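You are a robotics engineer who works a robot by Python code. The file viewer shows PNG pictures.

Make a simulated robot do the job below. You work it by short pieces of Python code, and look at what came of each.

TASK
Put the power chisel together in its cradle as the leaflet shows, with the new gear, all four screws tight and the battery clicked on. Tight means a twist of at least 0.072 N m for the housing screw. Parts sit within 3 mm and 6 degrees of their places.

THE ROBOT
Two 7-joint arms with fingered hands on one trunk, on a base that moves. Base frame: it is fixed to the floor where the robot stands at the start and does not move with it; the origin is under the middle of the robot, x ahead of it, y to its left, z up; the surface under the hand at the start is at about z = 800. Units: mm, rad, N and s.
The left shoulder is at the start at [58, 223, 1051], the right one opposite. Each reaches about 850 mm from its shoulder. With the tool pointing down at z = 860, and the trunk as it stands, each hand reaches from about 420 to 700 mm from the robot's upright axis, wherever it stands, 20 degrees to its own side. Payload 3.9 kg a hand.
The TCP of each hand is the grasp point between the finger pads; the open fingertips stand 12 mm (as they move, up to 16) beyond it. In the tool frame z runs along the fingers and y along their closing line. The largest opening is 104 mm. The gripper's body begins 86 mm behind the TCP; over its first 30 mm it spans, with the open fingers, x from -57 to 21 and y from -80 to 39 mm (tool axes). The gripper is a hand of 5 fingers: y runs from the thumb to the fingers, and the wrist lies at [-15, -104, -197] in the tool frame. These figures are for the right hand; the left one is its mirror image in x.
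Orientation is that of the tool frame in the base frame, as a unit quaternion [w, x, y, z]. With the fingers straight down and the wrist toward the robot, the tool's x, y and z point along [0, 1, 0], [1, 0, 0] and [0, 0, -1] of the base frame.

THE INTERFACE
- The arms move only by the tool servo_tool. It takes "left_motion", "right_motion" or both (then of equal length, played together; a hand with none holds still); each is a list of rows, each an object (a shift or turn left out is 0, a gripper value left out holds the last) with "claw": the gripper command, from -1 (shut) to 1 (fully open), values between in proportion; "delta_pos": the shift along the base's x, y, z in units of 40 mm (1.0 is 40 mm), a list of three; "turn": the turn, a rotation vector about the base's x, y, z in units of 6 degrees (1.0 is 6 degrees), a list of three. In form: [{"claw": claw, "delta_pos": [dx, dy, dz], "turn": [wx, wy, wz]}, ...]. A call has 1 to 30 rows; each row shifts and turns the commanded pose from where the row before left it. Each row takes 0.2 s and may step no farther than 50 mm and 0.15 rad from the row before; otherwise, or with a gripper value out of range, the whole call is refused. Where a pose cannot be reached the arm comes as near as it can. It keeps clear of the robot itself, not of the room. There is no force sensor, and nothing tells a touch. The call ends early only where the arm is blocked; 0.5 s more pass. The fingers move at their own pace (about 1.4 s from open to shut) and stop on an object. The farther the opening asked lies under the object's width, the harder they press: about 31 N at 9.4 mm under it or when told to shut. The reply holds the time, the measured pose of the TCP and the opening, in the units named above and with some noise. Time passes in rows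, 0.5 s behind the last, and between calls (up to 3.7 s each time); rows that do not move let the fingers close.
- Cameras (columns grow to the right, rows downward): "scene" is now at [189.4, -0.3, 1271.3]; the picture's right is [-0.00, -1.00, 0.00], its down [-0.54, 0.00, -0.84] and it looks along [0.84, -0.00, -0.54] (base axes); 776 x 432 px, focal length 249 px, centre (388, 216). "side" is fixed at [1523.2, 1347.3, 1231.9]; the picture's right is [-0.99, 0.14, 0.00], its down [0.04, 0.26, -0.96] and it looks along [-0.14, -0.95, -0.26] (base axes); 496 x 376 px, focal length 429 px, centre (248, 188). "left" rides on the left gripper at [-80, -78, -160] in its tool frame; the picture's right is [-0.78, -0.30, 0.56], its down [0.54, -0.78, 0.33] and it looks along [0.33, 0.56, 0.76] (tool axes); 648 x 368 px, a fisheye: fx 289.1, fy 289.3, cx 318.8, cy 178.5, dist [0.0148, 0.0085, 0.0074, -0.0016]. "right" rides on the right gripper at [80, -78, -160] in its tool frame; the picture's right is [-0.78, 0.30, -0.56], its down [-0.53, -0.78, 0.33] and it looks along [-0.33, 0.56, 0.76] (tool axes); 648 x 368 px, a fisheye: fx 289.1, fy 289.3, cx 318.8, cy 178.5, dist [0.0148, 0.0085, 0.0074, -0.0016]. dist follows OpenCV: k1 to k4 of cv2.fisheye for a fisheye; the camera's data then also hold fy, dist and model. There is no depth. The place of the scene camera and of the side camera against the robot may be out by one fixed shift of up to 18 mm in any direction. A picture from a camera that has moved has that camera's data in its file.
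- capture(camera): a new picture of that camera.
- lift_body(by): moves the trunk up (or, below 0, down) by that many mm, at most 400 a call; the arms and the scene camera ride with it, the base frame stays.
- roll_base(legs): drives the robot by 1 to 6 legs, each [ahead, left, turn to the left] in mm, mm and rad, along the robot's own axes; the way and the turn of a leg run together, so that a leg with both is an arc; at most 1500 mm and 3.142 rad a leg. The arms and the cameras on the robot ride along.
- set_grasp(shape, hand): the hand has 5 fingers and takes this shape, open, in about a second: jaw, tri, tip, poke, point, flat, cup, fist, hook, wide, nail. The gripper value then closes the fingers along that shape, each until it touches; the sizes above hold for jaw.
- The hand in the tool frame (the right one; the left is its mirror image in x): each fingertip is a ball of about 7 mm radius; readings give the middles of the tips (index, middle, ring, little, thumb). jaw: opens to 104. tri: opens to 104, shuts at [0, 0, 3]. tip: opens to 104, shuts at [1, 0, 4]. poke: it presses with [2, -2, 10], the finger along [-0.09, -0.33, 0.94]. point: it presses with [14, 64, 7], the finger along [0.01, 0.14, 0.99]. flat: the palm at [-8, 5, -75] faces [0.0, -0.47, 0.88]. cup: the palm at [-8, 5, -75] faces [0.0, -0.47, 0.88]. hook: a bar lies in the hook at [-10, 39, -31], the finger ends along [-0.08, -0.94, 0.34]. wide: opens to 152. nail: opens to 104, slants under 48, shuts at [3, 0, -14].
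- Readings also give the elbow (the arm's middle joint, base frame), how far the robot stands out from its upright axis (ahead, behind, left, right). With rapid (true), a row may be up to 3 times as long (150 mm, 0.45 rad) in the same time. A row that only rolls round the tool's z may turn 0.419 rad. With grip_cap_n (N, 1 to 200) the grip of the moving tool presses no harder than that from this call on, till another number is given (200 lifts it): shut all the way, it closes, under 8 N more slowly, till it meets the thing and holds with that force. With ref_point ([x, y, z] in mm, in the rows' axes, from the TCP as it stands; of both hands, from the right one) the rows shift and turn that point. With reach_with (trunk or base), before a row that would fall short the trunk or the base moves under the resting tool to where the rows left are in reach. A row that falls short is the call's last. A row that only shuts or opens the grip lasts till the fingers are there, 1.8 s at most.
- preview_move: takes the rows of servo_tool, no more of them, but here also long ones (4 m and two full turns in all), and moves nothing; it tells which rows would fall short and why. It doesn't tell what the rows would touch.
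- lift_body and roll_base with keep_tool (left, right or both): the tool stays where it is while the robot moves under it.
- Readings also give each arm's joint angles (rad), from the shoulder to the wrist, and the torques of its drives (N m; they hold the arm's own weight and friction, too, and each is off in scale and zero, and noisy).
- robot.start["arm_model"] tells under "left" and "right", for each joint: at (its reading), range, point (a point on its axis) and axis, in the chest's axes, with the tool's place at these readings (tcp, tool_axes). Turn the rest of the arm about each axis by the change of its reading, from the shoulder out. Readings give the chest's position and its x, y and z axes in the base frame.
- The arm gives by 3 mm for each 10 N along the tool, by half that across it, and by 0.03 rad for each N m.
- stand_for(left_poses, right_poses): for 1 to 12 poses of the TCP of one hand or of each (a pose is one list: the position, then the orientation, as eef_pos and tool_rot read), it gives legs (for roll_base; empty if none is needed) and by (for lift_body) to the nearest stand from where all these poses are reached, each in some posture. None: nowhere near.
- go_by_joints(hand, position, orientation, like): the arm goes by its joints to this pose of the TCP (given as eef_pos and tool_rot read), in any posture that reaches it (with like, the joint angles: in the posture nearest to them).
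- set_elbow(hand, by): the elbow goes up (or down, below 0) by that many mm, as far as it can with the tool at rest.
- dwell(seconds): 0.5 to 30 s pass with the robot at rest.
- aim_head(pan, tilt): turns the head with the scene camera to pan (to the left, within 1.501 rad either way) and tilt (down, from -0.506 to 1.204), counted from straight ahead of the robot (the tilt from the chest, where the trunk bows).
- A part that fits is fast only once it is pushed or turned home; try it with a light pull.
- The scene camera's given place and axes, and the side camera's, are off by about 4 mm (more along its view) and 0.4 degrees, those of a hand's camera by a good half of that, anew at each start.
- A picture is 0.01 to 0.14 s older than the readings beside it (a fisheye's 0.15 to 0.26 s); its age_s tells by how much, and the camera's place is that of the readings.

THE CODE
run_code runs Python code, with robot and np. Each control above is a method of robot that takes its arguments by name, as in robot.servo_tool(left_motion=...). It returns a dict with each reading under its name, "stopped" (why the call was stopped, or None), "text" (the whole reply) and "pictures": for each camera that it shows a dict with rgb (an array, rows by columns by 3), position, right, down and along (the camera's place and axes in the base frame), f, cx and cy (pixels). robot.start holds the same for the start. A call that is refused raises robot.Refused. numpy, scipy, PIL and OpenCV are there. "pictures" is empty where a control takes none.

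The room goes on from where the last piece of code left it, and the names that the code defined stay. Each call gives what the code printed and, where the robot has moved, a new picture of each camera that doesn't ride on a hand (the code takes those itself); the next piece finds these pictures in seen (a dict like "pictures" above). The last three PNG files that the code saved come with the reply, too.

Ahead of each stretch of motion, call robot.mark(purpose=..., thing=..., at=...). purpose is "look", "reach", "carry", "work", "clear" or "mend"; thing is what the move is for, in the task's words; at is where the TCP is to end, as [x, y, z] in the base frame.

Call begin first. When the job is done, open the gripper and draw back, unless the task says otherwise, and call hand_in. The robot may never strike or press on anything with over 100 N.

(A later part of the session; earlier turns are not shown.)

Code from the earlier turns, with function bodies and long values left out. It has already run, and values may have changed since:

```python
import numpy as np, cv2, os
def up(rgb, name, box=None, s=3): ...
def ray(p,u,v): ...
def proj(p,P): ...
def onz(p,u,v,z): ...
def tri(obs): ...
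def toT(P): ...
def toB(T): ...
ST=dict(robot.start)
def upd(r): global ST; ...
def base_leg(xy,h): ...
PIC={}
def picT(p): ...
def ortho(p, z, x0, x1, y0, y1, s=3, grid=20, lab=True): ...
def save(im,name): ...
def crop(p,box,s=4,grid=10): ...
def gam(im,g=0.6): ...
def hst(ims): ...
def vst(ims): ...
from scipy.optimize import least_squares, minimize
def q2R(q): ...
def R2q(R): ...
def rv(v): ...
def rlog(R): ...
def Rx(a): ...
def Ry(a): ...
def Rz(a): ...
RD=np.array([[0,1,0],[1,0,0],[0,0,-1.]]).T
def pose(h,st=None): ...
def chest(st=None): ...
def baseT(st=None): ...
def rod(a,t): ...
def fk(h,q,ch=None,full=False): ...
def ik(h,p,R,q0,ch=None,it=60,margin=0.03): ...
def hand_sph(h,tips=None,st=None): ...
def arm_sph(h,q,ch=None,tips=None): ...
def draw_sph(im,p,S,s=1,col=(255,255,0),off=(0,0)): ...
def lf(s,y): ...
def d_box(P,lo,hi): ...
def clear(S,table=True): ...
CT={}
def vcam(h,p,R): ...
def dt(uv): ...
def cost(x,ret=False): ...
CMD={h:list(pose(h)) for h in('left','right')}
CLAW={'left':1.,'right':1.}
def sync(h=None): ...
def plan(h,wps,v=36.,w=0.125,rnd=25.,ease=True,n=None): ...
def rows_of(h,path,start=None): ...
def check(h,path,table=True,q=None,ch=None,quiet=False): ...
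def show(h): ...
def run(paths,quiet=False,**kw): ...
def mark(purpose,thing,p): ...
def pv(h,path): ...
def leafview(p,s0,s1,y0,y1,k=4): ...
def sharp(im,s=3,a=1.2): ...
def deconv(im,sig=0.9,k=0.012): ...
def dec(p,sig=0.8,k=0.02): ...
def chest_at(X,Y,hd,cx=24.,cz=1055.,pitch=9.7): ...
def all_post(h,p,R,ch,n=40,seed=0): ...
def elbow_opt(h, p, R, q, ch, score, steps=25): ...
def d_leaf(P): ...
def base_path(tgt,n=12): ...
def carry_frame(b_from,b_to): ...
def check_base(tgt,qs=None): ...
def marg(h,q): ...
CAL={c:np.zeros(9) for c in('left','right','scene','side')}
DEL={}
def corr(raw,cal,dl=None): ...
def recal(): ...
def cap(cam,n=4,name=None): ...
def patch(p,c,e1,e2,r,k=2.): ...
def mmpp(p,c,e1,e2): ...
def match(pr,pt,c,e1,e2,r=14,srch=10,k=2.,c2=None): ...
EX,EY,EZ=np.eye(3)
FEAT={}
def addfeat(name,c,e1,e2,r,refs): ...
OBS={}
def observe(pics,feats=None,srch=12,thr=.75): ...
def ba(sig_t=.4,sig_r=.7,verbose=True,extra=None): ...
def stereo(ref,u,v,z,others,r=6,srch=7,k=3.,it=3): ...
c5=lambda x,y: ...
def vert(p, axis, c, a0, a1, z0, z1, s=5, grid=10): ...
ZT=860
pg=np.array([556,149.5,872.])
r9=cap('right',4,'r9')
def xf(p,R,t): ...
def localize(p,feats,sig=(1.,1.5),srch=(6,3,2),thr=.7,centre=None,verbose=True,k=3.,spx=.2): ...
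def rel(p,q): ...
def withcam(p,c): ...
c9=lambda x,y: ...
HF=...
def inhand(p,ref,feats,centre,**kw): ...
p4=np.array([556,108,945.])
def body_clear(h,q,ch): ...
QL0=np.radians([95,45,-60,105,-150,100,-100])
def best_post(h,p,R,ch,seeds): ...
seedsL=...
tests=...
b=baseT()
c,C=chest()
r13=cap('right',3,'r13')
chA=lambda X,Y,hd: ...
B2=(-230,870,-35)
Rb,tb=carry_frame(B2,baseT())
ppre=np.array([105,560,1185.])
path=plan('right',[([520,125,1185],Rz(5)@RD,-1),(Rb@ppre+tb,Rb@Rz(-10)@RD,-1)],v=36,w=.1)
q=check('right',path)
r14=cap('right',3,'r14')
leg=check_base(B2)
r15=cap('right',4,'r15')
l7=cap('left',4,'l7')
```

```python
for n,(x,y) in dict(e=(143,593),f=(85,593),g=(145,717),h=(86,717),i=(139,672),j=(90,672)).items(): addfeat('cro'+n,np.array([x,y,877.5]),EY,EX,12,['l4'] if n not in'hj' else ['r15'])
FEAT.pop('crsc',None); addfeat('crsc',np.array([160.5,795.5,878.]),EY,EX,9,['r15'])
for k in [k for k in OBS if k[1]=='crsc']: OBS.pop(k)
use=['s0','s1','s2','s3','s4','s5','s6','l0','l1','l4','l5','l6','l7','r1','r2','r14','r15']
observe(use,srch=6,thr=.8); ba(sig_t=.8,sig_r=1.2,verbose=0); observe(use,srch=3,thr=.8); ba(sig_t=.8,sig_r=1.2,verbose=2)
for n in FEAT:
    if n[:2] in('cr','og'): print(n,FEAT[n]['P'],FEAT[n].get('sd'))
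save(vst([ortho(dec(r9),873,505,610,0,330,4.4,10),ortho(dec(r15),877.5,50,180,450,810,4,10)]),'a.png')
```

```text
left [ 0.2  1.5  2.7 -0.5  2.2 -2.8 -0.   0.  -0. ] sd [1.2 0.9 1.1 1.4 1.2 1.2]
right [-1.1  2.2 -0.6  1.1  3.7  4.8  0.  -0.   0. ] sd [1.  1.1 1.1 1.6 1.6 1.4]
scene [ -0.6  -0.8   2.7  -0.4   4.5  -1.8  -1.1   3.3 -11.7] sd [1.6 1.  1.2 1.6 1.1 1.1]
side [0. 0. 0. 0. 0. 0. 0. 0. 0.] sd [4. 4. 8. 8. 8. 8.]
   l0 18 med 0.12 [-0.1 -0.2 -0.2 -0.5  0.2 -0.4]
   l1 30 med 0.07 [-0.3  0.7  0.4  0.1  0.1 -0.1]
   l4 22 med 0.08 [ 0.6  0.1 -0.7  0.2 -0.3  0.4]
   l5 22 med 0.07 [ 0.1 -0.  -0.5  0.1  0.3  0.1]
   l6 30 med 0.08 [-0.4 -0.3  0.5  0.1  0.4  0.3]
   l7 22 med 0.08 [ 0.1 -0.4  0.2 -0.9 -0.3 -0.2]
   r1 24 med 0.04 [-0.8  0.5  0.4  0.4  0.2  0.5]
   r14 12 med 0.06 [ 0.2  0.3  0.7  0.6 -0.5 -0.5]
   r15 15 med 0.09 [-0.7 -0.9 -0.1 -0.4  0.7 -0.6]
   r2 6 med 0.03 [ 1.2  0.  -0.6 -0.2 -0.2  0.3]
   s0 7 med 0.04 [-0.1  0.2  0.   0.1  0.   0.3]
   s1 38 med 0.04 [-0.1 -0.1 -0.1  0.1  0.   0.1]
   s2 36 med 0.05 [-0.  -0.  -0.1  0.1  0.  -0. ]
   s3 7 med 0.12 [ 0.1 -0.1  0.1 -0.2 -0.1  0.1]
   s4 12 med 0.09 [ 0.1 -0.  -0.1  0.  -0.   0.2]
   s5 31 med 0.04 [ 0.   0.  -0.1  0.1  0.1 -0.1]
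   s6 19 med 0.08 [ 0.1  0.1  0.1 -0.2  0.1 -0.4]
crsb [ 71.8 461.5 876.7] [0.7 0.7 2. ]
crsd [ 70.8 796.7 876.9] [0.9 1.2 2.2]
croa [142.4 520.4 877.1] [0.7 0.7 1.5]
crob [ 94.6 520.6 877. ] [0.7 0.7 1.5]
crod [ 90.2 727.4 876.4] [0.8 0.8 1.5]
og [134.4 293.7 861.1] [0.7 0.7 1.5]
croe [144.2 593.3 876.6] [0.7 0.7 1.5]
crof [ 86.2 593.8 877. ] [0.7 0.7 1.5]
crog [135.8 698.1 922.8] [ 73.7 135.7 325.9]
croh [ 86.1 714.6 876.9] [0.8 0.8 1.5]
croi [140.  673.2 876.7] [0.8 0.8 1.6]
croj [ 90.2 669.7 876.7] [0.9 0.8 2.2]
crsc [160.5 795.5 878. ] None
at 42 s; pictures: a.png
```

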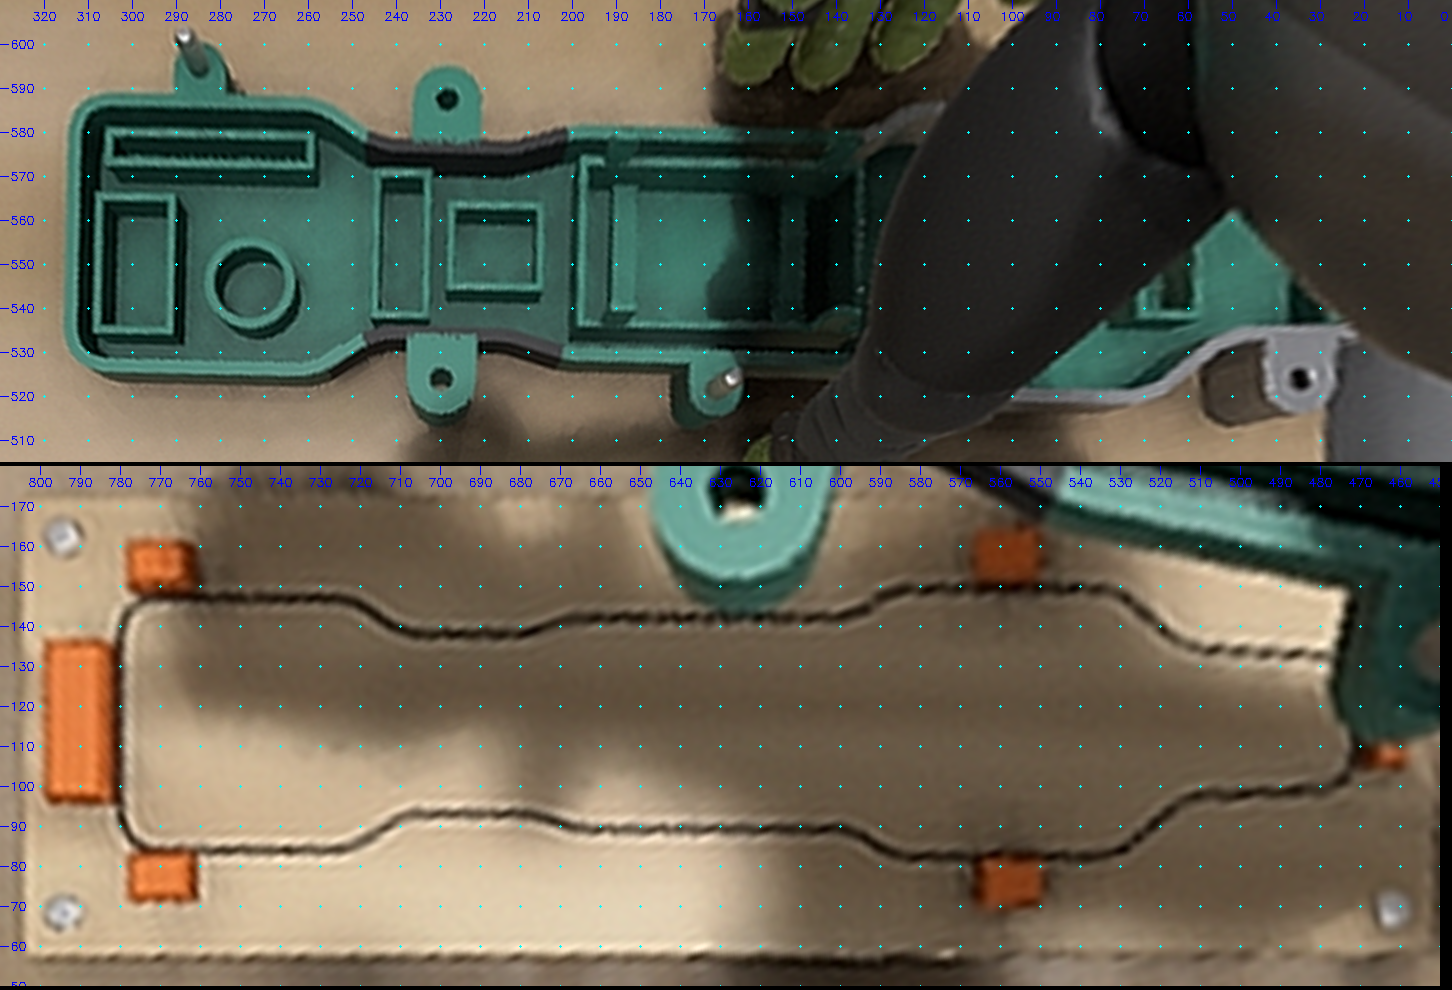

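```python
for n in('crog','crsc'):
    FEAT.pop(n,None)
    for k in [k for k in OBS if k[1]==n]: OBS.pop(k)
r9['position']=r9['position'].copy()
r9=dict(r9)  # frozen reference for the housing
HF=[(r9,onz(r9,*c9(x,y),z-1.4),EY,EX,r) for x,y,z,r in[(308,517,873,7),(438,320,873,7),(883,806,873,6),(200,342,869,12),(128,272,869,14),(185,190,869,8),(315,280,869,8),(338,395,869,12),(410,443,869,12),(545,657,881,5),(286,170,881,5),(40,305,873,8),(190,158,873,8),(425,562,873,6),(508,400,873,6),(210,440,873,8),(810,785,873,7)]]
Ho=np.array([555.5,160.5,859.6]); HR=Rz(-1.2)
Co=np.array([115.9,625.05,876.8]); CR=Rz(0.15)
def mapfeats(names=None):
    out=[]
    for n,f in FEAT.items():
        if (names is None or n.startswith(tuple(names))) and f.get('sd') is not None and f['sd'].max()<2.6: out.append((PIC[f['ref']],f['P'],f['e1'],f['e2'],f['r']))
    return out
def housing_now(p):
    Rh,th=inhand(p,r9,HF,pg,srch=(8,4,2)); Rc,tc=rel(p,r9)
    return Rc@(Rh@Ho+th)+tc, Rc@Rh@HR
def goal_for(h,now,want):
    R=want[1]@now[1].T; return want[0]+R@(CMD[h][0]-now[0]), R@CMD[h][1]
q15=localize(PIC['r15'],mapfeats())
now=housing_now(q15); print(now[0],np.degrees(rlog(now[1])))
pgo,Rgo=goal_for('right',now,(Co+[0,0,20],CR)); print(pgo,np.degrees(rlog(Rgo@RD.T)))
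path=plan('right',[(pgo+[0,0,60],Rgo,-1),(pgo,Rgo,-1,20)],v=34); path+=[path[-1]]*2; check('right',path)
mark('carry','lower housing',pgo)
r=run({'right':path})
r16=cap('right',4,'r16'); l8=cap('left',4,'l8'); s7=cap('scene',4,'s7')
q16=localize(r16,mapfeats()); now=housing_now(q16); print(now[0]-Co,np.degrees(rlog(now[1]@CR.T)))
save(vst([crop(r16,(0,0,648,368),2,0),hst([crop(l8,(440,100,648,368),2,0),crop(s7,(340,190,540,330),4,0)])]),'a.png')
```

```text
localize 15 of 42 med 0.09 max 0.28 shift [ 0.1 -0.1  0. ] mrad [ 0.1  0.3 -0.2]
localize 15 of 17 med 0.17 max 0.74 shift [ 1.7 -0.4  1.4] mrad [76.1 -0.2 30. ]
  moved in hand by [-1.7  0.4 -1.4] deg [-4.4  0.  -1.7]
[ 104.   565.2 1171.6] [ -4.3   0.6 -13.2]
[117.1 614.5 910. ] [ 4.4 -0.1  2.8]
right 14 rows; ik err 0.0 q [  64.   33.  -79.  112. -133.   63. -136.] {'table': (37.0, 4, 11)}
right at [116.7 614.2 909.5] rot [ 4.3 -0.2  2.7] err [-0.3 -0.3 -0.5] [-0.08, -0.06, -0.16] open 41.0 q [  65.   33.  -79.  113. -133.   63. -135.] elbow [-229.  397. 1090.] t 45.0
localize 18 of 42 med 0.11 max 0.64 shift [ 1.2 -1.2 -1.4] mrad [ 0.   1.6 -0.5]
localize 14 of 17 med 0.15 max 0.37 shift [ 1.5 -0.1  1.8] mrad [71.4  0.  23.2]
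  moved in hand by [-1.5  0.  -1.8] deg [-4.1 -0.  -1.3]
[ 0.  -0.3 19.2] [ 0.4 -0.1  0.2]
at 45 s; pictures: scene, side, a.png
```

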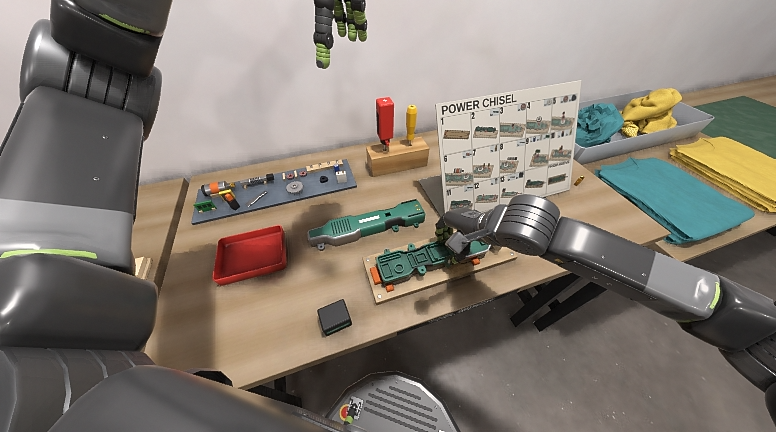

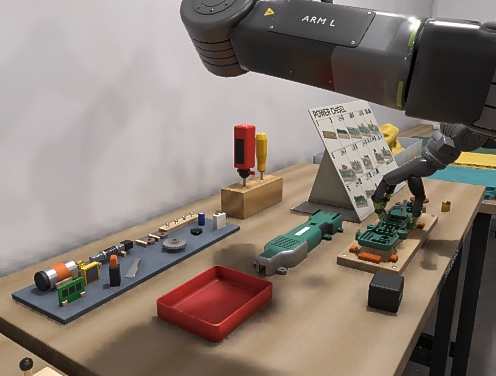

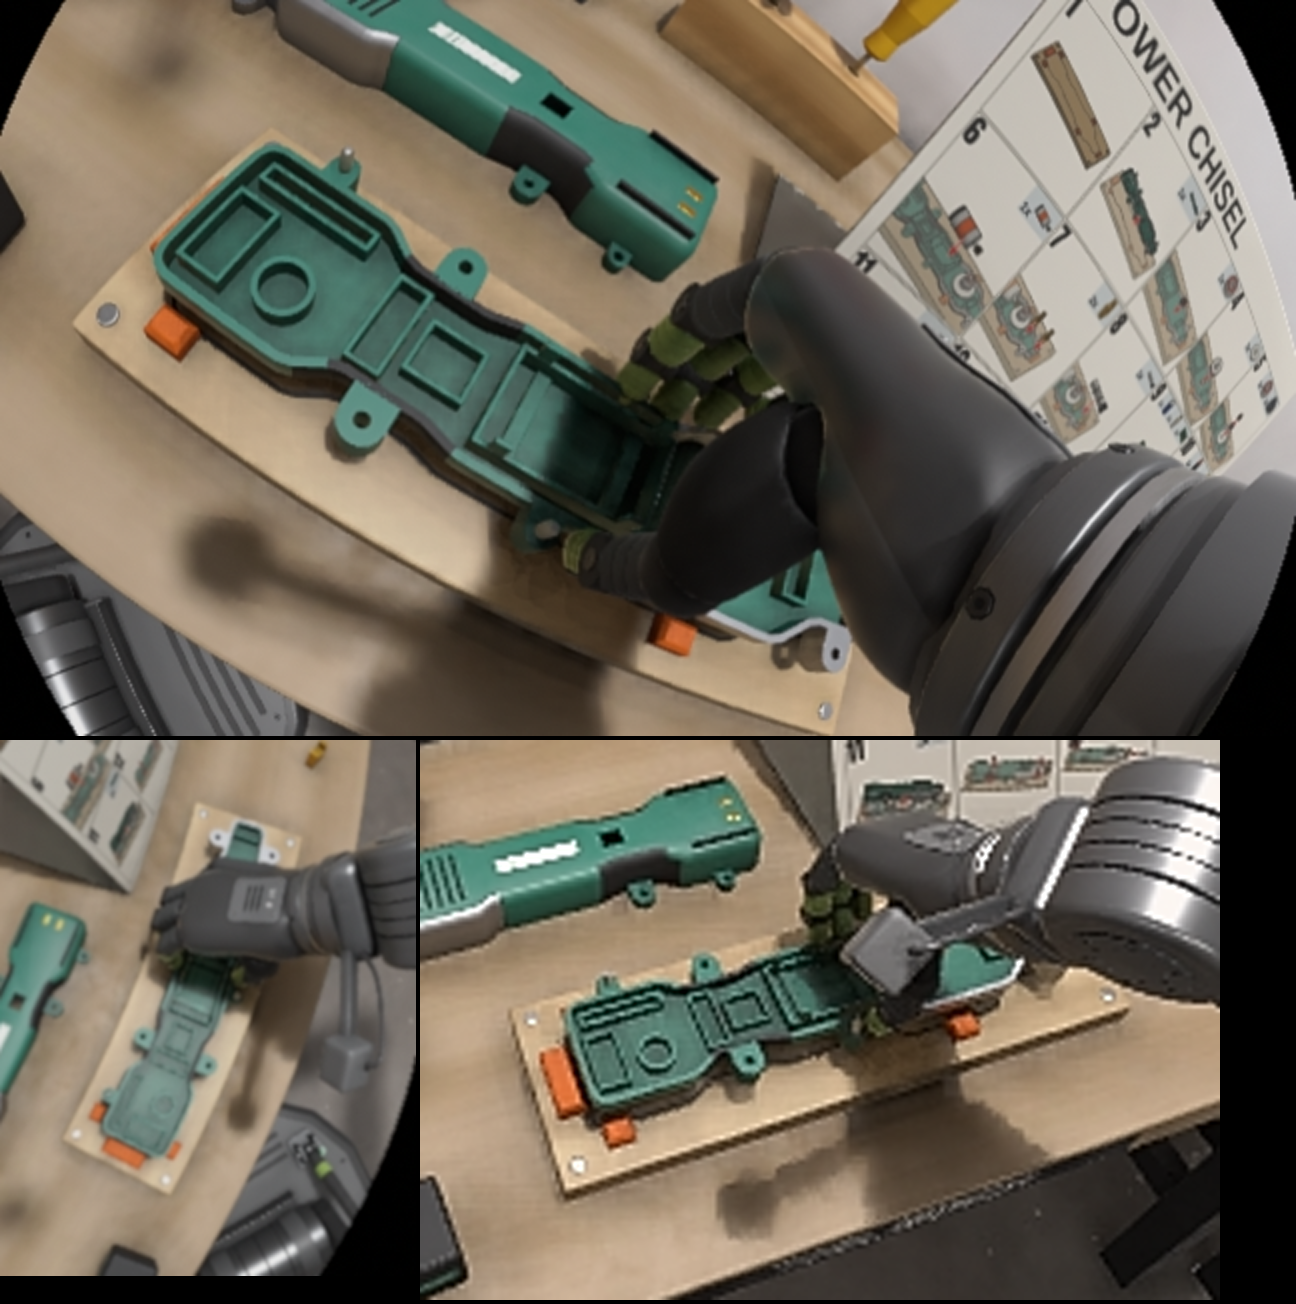

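```python
pgo,Rgo=goal_for('right',now,(Co+[0,0,-0.7],CR))
path=[(pgo+[0,0,z],Rgo,-1) for z in(16,12,9,6,3,1,0,0,0)]
mark('carry','lower housing',pgo)
r=run({'right':path})
r17=cap('right',4,'r17')
q17=localize(r17,mapfeats()); now=housing_now(q17); print(now[0]-Co,np.degrees(rlog(now[1]@CR.T)))
save(crop(r17,(20,50,460,368),3,0),'a.png')
```

```text
right at [117.8 614.2 892.1] rot [ 4.  -0.1  2.6] err [ 0.8 -0.7  2. ] [-0.09, -0.09, -0.1] open 41.0 q [  63.   33.  -81.  111. -136.   62. -136.] elbow [-230.  399. 1084.] t 46.9
localize 21 of 42 med 0.13 max 2.03 shift [ 0.9 -0.4 -0. ] mrad [0.2 1.6 1.5]
localize 15 of 17 med 0.16 max 1.0 shift [ 1.6 -0.2  1.1] mrad [72.8 -1.2 26.3]
  moved in hand by [-1.6  0.1 -1.1] deg [-4.2  0.1 -1.5]
[ 0.1 -0.7  2.2] [-0.3  0.1  0.1]
at 47 s; pictures: scene, side, a.png
```

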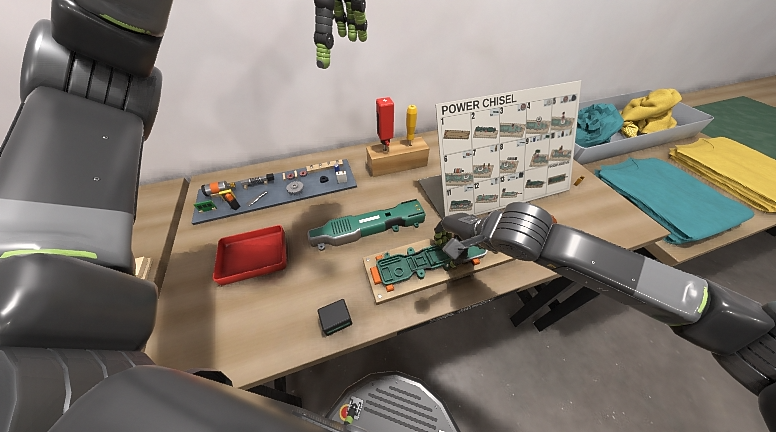

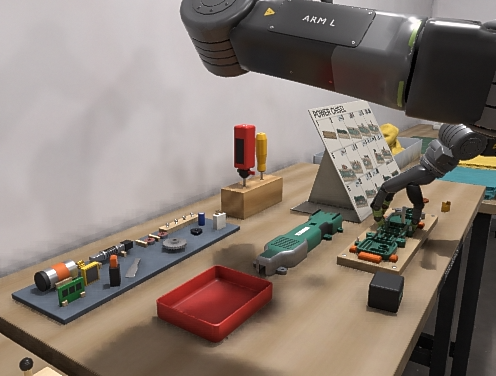

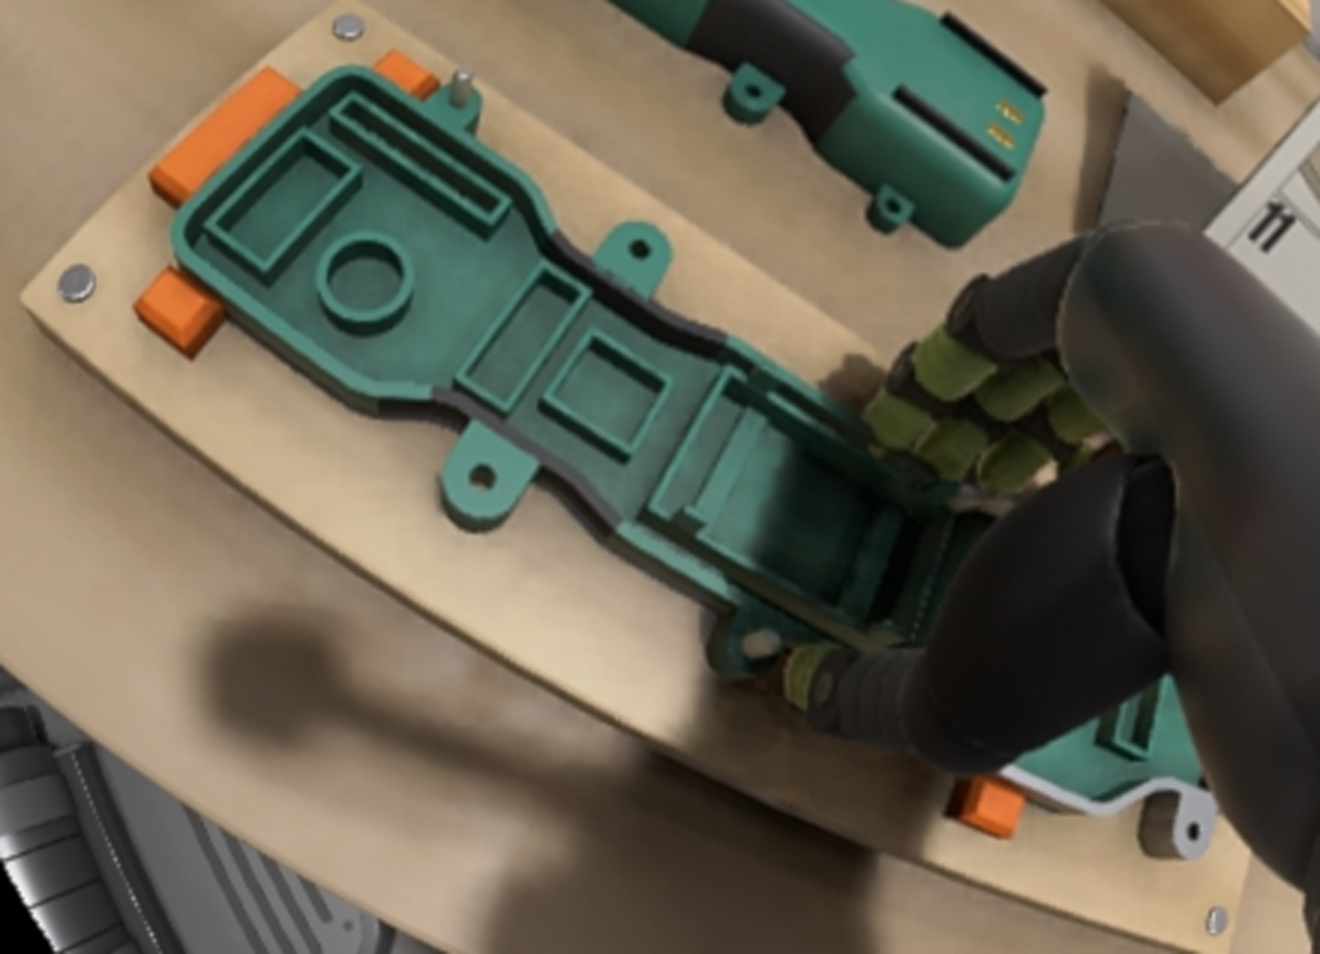

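```python
mark('work','lower housing',pgo+[0,0,-3])
r=run({'right':[(pgo+[0,0.3,z],Rgo,-1) for z in(-1.5,-3,-3,-3)]})
r18=cap('right',4,'r18')
q18=localize(r18,mapfeats()); now=housing_now(q18); print(now[0]-Co,np.degrees(rlog(now[1]@CR.T)))
print(ST['right_fingertips'])
save(vst([vert(dec(q18),0,84,690,800,865,900,9),vert(dec(q18),0,78,680,710,865,900,12)]),'a.png')
```

```text
right at [118.  614.2 891.9] rot [ 3.9 -0.2  2.6] err [ 1.  -1.   4.8] [-0.13, -0.2, -0.1] open 41.0 q [  63.   33.  -81.  111. -136.   62. -136.] elbow [-228.  395. 1082.] t 47.8
localize 21 of 42 med 0.14 max 2.04 shift [ 1.  -0.4 -0.1] mrad [0.2 1.7 1.3]
localize 15 of 17 med 0.14 max 1.08 shift [ 1.7 -0.1  0.9] mrad [71.8 -3.1 25.6]
  moved in hand by [-1.7  0.1 -0.9] deg [-4.1  0.2 -1.5]
[ 0.1 -0.7  2.1] [-0.2  0.1  0.1]
[[5.3, 29.2, 4.0], [-10.8, 28.4, 3.9], [-28.4, 35.1, 0.2], [-43.4, 39.6, -11.8], [0.1, -34.2, 2.8]]
at 48 s; pictures: scene, side, a.png
```

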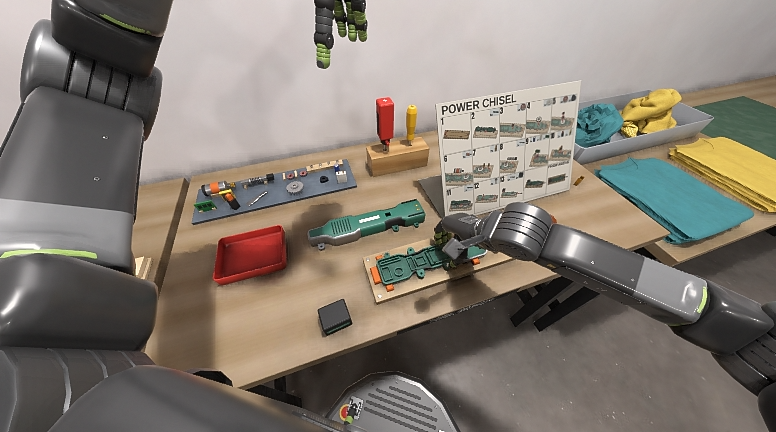

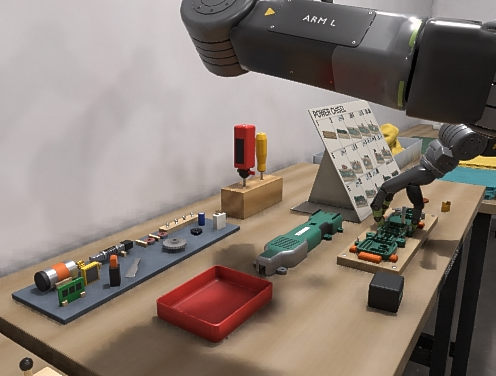

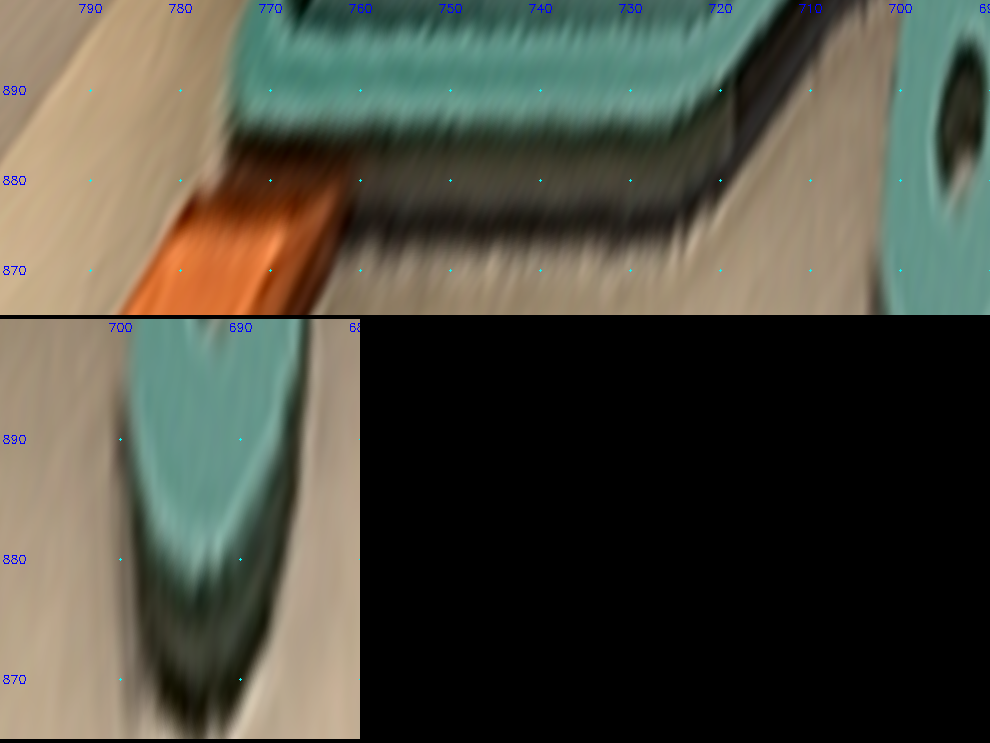

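```python
def clear(S,table=True):
    P=S[:,:3]
    d=dict(leaf=d_leaf(P)-S[:,3],wall=650-P[:,0]-S[:,3],
      block=d_box(P,[475,480,ZT],[550,690,ZT+65])-S[:,3],tools=d_box(P,[490,520,ZT],[535,660,1085])-S[:,3],
      bin=d_box(P,[350,-700,800],[640,-20,885])-S[:,3])
    for k,(lo,hi) in BOX.items(): d[k]=d_box(P,lo,hi)-S[:,3]
    if table: d['table']=d_box(P,[0,0,ZT-30],[640,2500,ZT])-S[:,3]
    return {k:(round(float(v.min()),0),int(v.argmin())) for k,v in d.items()}
BOX=dict(cradle=([57,450,ZT],[174,805,892]),lid=([228,605,ZT],[312,920,900]),bat=([25,850,ZT],[82,915,905]),red=([215,955,ZT],[340,1120,895]))
LF0=np.array([208.,0,ZT+2])
for h in CT:
    CT[h]=(np.array([80. if h=='right' else -80.,-78,-160]),CT[h][1]@rv(CAL[h][3:6]/1000))
def observer(h,targets,x0s,keep=None,q0=None,wdir=None):
    Hs=hand_sph(h); ch=chest(); q0=ST[h+'_joint angles'] if q0 is None else q0
    def cost(x,ret=False):
        p=x[:3]*100; R=rv(x[3:])@RD; c=vcam(h,p,R); uv=proj(c,targets)
        if h=='left': uv=np.c_[637.6-uv[:,0],uv[:,1]]
        v=targets-c['position']; d=np.linalg.norm(v,axis=1)
        q,e1,e2=ik(h,p,R,q0,ch,it=15); S=arm_sph(h,q,ch)
        cl=min(v_[0] for v_ in clear(S).values()); kp=min((np.linalg.norm(S[:,None,:3]-keep[None,:,:3],axis=2)-S[:,None,3]-keep[None,:,3]).min(),99) if keep is not None else 99
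        pen=np.maximum(12-dt(uv),0).sum()*3+10*max(22-cl,0)+10*max(25-kp,0)+10*e1+1000*e2+5*max(15-marg(h,q),0)+5*max(20-body_clear(h,q,ch),0)
        if ret: return p,R,d,round(pen),cl,round(kp),np.degrees(q).round(0),c['position']
        return d.mean()+pen+10*np.sum(x[3:]**2)+(100*(1-(v/d[:,None]).mean(0)@wdir) if wdir is not None else 0)
    res=[]
    for x0 in x0s:
        x0=np.array(x0,float); o=minimize(cost,x0,method='Nelder-Mead',options=dict(maxfev=500,initial_simplex=np.vstack([x0,x0+np.eye(6)*.2]))); res.append((o.fun,cost(o.x,True)))
    res.sort(key=lambda t:t[0])
    for f,t in res: print(round(f),t[0],np.degrees(rlog(t[1]@RD.T)),*t[2:])
    return res[0][1][:2]
def hand_at(h,p,R):
    H=hand_sph(h); return np.c_[np.array(p)+H[:,:3]@R.T,H[:,3]]
keep=np.vstack([hand_at('left',[116,559,z],Rz(-45)@RD) for z in(880,940)]+[hand_at('left',[116,630,905],RD)])
tg=np.array([[116,559,935],[116,559,880],[85,535,890],[147,535,890],[116,640,900],[90,660,880.]])
pO,RO=observer('right',tg,[[1.6,4.0,9.1,0,-.5,.3],[1.2,4.0,9.1,0,-.4,.5]],keep,wdir=np.array([0.3,.9,-.3]))
```

```text
222 [172.5 434.  914.8] [ -0.6 -41.   26.8] [173.5 193.3 154.6 199.7 241.5 252.3] 0 22.0 42 [  88.   41. -127.   79. -126.  -32. -157.] [-12.9 449.6 973.8]
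232 [157.  430.4 916.9] [ -3.2 -51.7  24.3] [184.6 194.2 153.9 206.  243.6 249.1] 0 22.0 42 [  63.   49.  -93.   80. -146.  -30. -157.] [-35.3 453.4 940.5]
at 48 s; pictures: none, as the robot has not moved
```

```python
_marg=marg
def marg(h,q): return min(_marg(h,q),abs(np.degrees(q[5]))-8 if np.sign(q[5])==np.sign(ST[h+'_joint angles'][5]) else -abs(np.degrees(q[5]))-8)
pO,RO=observer('right',tg,[[1.5,4.0,9.1,0,-.3,.3],[1.2,4.0,9.1,0,-.2,.4],[1.4,3.8,9.2,0.1,-.3,.2]],keep,wdir=np.array([0.3,.9,-.3]))
```

```text
303 [125.6 424.9 914. ] [ -7.1 -19.9  14.7] [175.8 209.4 176.1 218.7 236.  247. ] 65 22.0 25 [  81.   53. -103.   98. -118.   15. -170.] [ -19.7  492.9 1025.1]
305 [130.8 425.2 913.9] [ -2.4 -17.7  12.3] [174.9 211.8 179.8 218.1 238.9 252.5] 67 22.0 25 [  91.   49. -116.   95. -106.   10. -170.] [  -6.9  487.8 1037.2]
307 [131.8 422.5 922.4] [ -7.  -17.7  16.1] [178.2 214.9 182.8 221.6 241.4 254.6] 64 29.0 25 [  94.   48. -119.   96. -110.   10. -170.] [ -10.5  488.2 1038.7]
at 48 s; pictures: none, as the robot has not moved
```

```python
d3=cap('side',8,'d3')
save(vst([ortho(dec(PIC['r15']),872,420,580,740,1230,3,20),ortho(PIC['s7'],872,420,580,740,1230,3,20),crop(d3,(5,195,250,330),6,20)]),'a.png')
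```

```text
at 48 s; pictures: a.png
```

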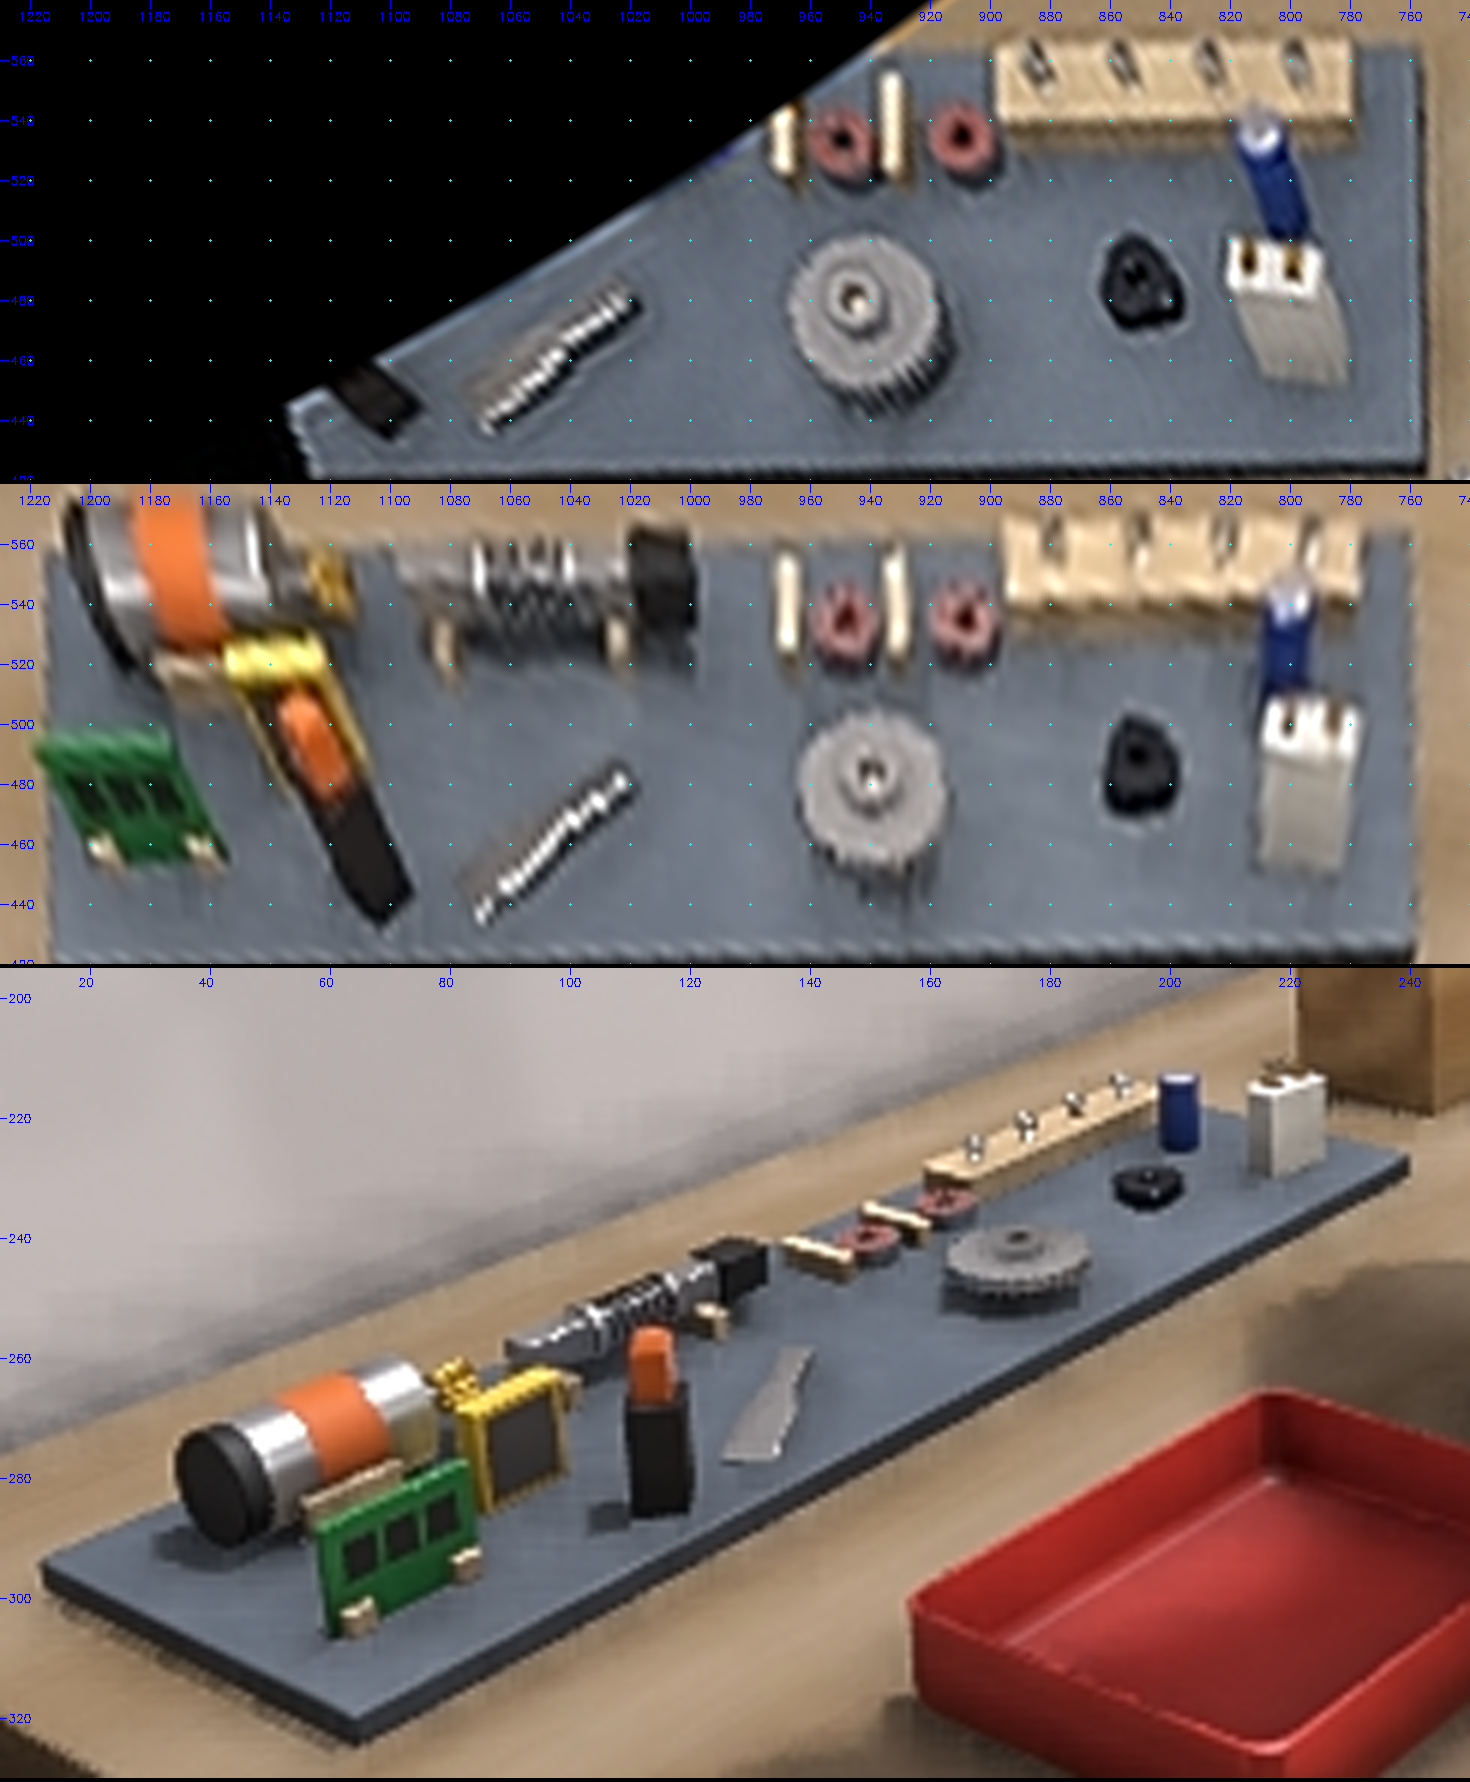

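```python
mark('clear','lower housing',[116,530,975])
r=run({'right':[(pgo+[0,0,1],Rgo,-1),(pgo+[0,0,1.5],Rgo,0.0)]},quiet=True)
r=run({'right':[(pgo+[0,0,1.5],Rgo,0.45)]},grip_cap_n=200)
r=upd(robot.set_grasp(shape='nail',hand='left')); CLAW['left']=1.
print(ST['left_fingertips'],ST['left_opening'],ST['left_shape'])
pr_=np.array([116,535,972.]); pl_=np.array([515,945,965.])
pathR=plan('right',[(pgo+[0,-4,55],RD,0.45,22),(pr_,Rz(3)@RD,0.2)]); 
pathL=plan('left',[(pl_+[-25,-10,50],Rz(-5)@RD,-0.1),(pl_,RD,-0.3,25)]); pathL+=[pathL[-1]]*2
check('right',pathR); check('left',pathL)
mark('reach','bearing',pl_)
r=run({'right':pathR,'left':pathL})
print(ST['left_fingertips'])
r19=cap('right',6,'r19'); l9=cap('left',6,'l9'); s8=cap('scene',4,'s8')
save(vst([crop(r19,(0,0,648,368),2,0),crop(l9,(0,0,648,368),2,0)]),'a.png')
```

```text
right at [117.7 614.5 891.9] rot [ 4.  -0.   2.7] err [ 0.6 -0.4  0.3] [-0.05, 0.01, 0.01] open 76.9 q [  63.   33.  -81.  111. -136.   62. -135.] elbow [-229.  400. 1083.] t 49.9
[[-0.3, 58.3, 2.9], [8.3, -3.5, -44.9], [24.8, -7.1, -52.9], [35.7, -9.1, -56.9], [-0.2, -59.5, 2.3]] 103.3 nail
right 7 rows; ik err 0.0 q [  73.   40.  -75.  110. -121.   65. -148.] {'leaf': (52.0, 8, 0), 'cradle': (-6.0, 4, 0), 'lid': (54.0, 5, 0), 'table': (26.0, 4, 0)}
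left 17 rows; ik err 0.0 q [ 66.  62. -62.  81.  48. -70.  55.] {}
right at [115.8 534.4 972.6] rot [-0.1  0.2  3.2] err [-0.2 -0.6  0.6] [-0.06, 0.15, 0.18] open 64.2 q [  72.   41.  -74.  111. -121.   66. -148.] elbow [-252.  371. 1135.] t 55.3
left at [514.8 945.1 966. ] rot [0.3 0.  0. ] err [-0.2  0.1  1. ] [0.26, 0.01, 0.0] open 36.7 q [ 75.  64. -75.  81.  52. -67.  58.] elbow [ 204. 1184. 1171.] t 55.3
[[-2.2, 25.1, -13.8], [9.1, -3.8, -46.7], [25.0, -7.0, -55.4], [36.1, -8.4, -61.5], [-1.2, -26.3, -14.4]]
at 55 s; pictures: scene, side, a.png
```

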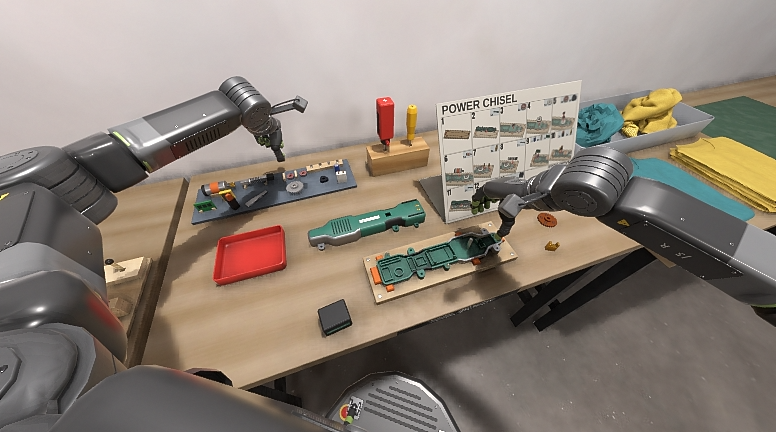

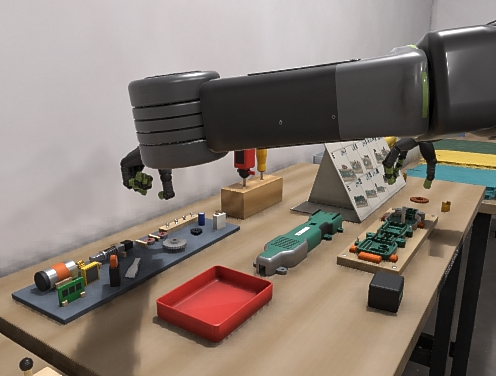

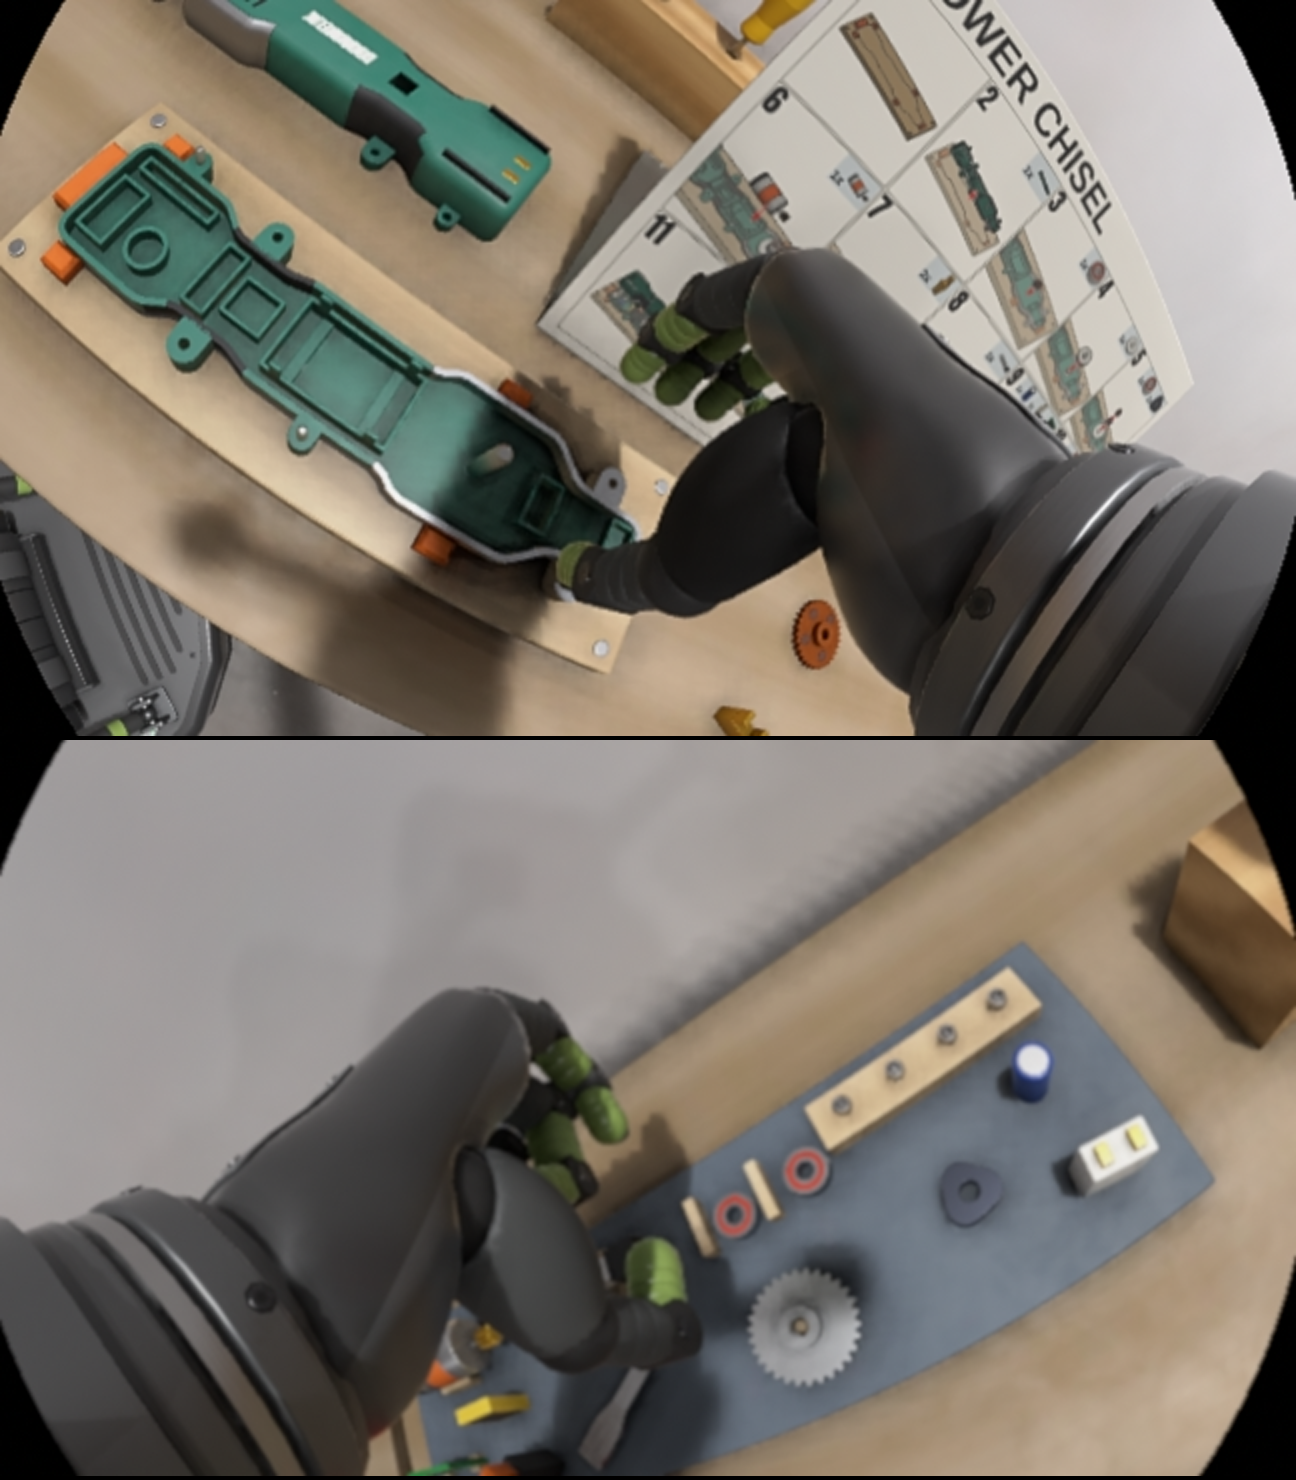

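```python
cl9=lambda x,y:(x/2,(y-740)/2)
for n,(x,y,z,r) in dict(b1=(806,1170,874,13),b2=(734,1216,874,13),gear=(802,1326,880,26),cam=(969,1192,874,16),rack1=(830,1130,876,12),rack2=(1022,995,876,12),c1=(1213,1180,866,14),c2=(1023,943,866,14),blade=(610,1425,868,16),div=(762,1190,876,14)).items():
    addfeat('t_'+n,onz(PIC['l9'],*cl9(x,y),z),EY,EX,r,['l9'])
c19=lambda x,y:(x/2,y/2)
for n,(x,y,z,r) in dict(h2=(184,343,891,8),h3=(277,238,891,8),h4=(612,482,891,7),cap=(145,248,886,13),sw=(250,308,886,13),fil=(213,280,886,10),term=(112,208,886,12),rim1=(378,468,891,8),rim2=(440,372,891,8),bu1=(541,503,886,10)).items():
    addfeat('h_'+n,onz(PIC['r19'],*c19(x,y),z),EY,EX,r,['r19'])
for n,(x,y) in dict(a=(660,487),c=(158,121)).items(): addfeat('crs'+n,onz(PIC['r19'],*c19(x,y),878),EY,EX,8,['r19'])
TF=[n for n in FEAT if n.startswith('t_')]; HFn=[n for n in FEAT if n.startswith('h_')]
old=[n for n in FEAT if n not in TF+HFn]
def obs_all(srch):
    observe(['l4','l6','l7','l8','r15','s6','s7','s8','l9'],TF,srch=srch,thr=.8)
    observe(['r17','r18','r19','s8'],HFn,srch=min(srch,4),thr=.8)
    observe(['r16','r17','r18','r19','s7','s8','l8'],old,srch=3,thr=.82)
    observe(['l4','l7','r15','r1','s6'],['crsa','crsc'],srch=3,thr=.8)
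obs_all(9); ba(sig_t=.8,sig_r=1.2,verbose=0); obs_all(3); ba(sig_t=.8,sig_r=1.2,verbose=1)
for n in FEAT:
    if n[:2] in('t_','h_') or n[:3]=='crs' or n=='crob': print(n,FEAT[n]['P'],FEAT[n].get('sd'),[k[0] for k in OBS if k[1]==n])
print(DEL['l9'],DEL['r19'])
save(vst([ortho(dec(PIC['l9'],1.0),874,425,570,750,1090,4.4,10),ortho(dec(PIC['r19']),886,70,165,465,790,4.6,10)]),'a.png')
```

```text
left [ 0.1  1.9  2.3  0.5  1.3 -2.8 -0.   0.  -0. ] sd [1.  0.8 1.  1.  0.9 1. ]
right [-0.4  2.2 -0.4  1.7  2.1  3.9  0.  -0.   0. ] sd [0.8 0.9 1.1 1.2 1.  1. ]
scene [ -0.4  -0.9   3.   -1.6   4.2  -1.3  -0.9   3.7 -10.5] sd [1.4 1.  1.2 1.3 0.9 0.9]
side [0. 0. 0. 0. 0. 0. 0. 0. 0.] sd [4. 4. 8. 8. 8. 8.]
crsb [ 71.7 461.8 877.1] [0.6 0.7 1.5] ['l4', 'l1', 'l5', 'l6', 'r14', 'r19', 'l8']
crsd [ 70.8 799.8 872. ] [0.7 1.1 2. ] ['l4', 'l1', 'l5', 'r15', 'r16', 'r17', 'r18']
crob [ 94.6 521.1 877.5] [0.6 0.6 1.4] ['l4', 's1', 's2', 's3', 's4', 's5', 's6', 'l1', 'l5', 'l6', 'r15']
t_b1 [529.4 908.5 874. ] None ['l9']
t_b2 [527.7 949.4 874. ] None ['l9']
t_gear [465.6 938.1 880. ] None ['l9']
t_cam [482.8 849.6 874.3] [1.  0.8 1.9] ['l9', 'l7', 'l8', 'r15']
t_rack1 [539.3 889.8 876. ] None ['l9']
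t_rack2 [542.3 780.6 876. ] None ['l9']
t_c1 [429.  756.5 864.2] [0.8 0.7 1.6] ['l9', 'l4', 'l6', 'l7', 'l8']
t_c2 [564.8 761.6 873. ] [1.3 0.8 2.1] ['l9', 'l7', 'l8']
t_blade [ 457.8 1061.5  863.6] [1.  1.3 2.1] ['l9', 'l7', 'l8']
t_div [531.3 931.  876. ] None ['l9']
h_h2 [ 83.5 693.2 890.1] [0.7 0.7 1.9] ['r19', 'r17', 'r18']
h_h3 [146.6 693.2 890.4] [0.9 0.7 1.7] ['r19', 'r17', 'r18']
h_h4 [142.8 498.3 891. ] None ['r19']
h_cap [105.  738.6 886.8] [0.9 0.9 2.2] ['r19', 'r17', 'r18']
h_sw [116.2 683.5 879.9] [0.8 0.7 1.9] ['r19']
h_fil [113.6 703.4 885.9] [0.9 0.7 1.9] ['r19', 'r17', 'r18']
h_term [109.7 767.9 883.6] [1.1 1.4 2.6] ['r19', 'r17', 'r18']
h_rim1 [ 88.6 597.2 891. ] None ['r19']
h_rim2 [140.6 596.5 891. ] None ['r19']
h_bu1 [116.2 525.2 886. ] None ['r19']
crsa [161.7 464.5 878. ] None ['r19']
crsc [163.  796.3 875.1] [1.4 1.3 2.2] ['r19', 'r17', 'r18']
[ 0.1 -0.1 -0.6  0.4 -0.1 -0.8] [-0.2 -0.4  0.4 -0.8 -1.5 -0.1]
at 55 s; pictures: a.png
```

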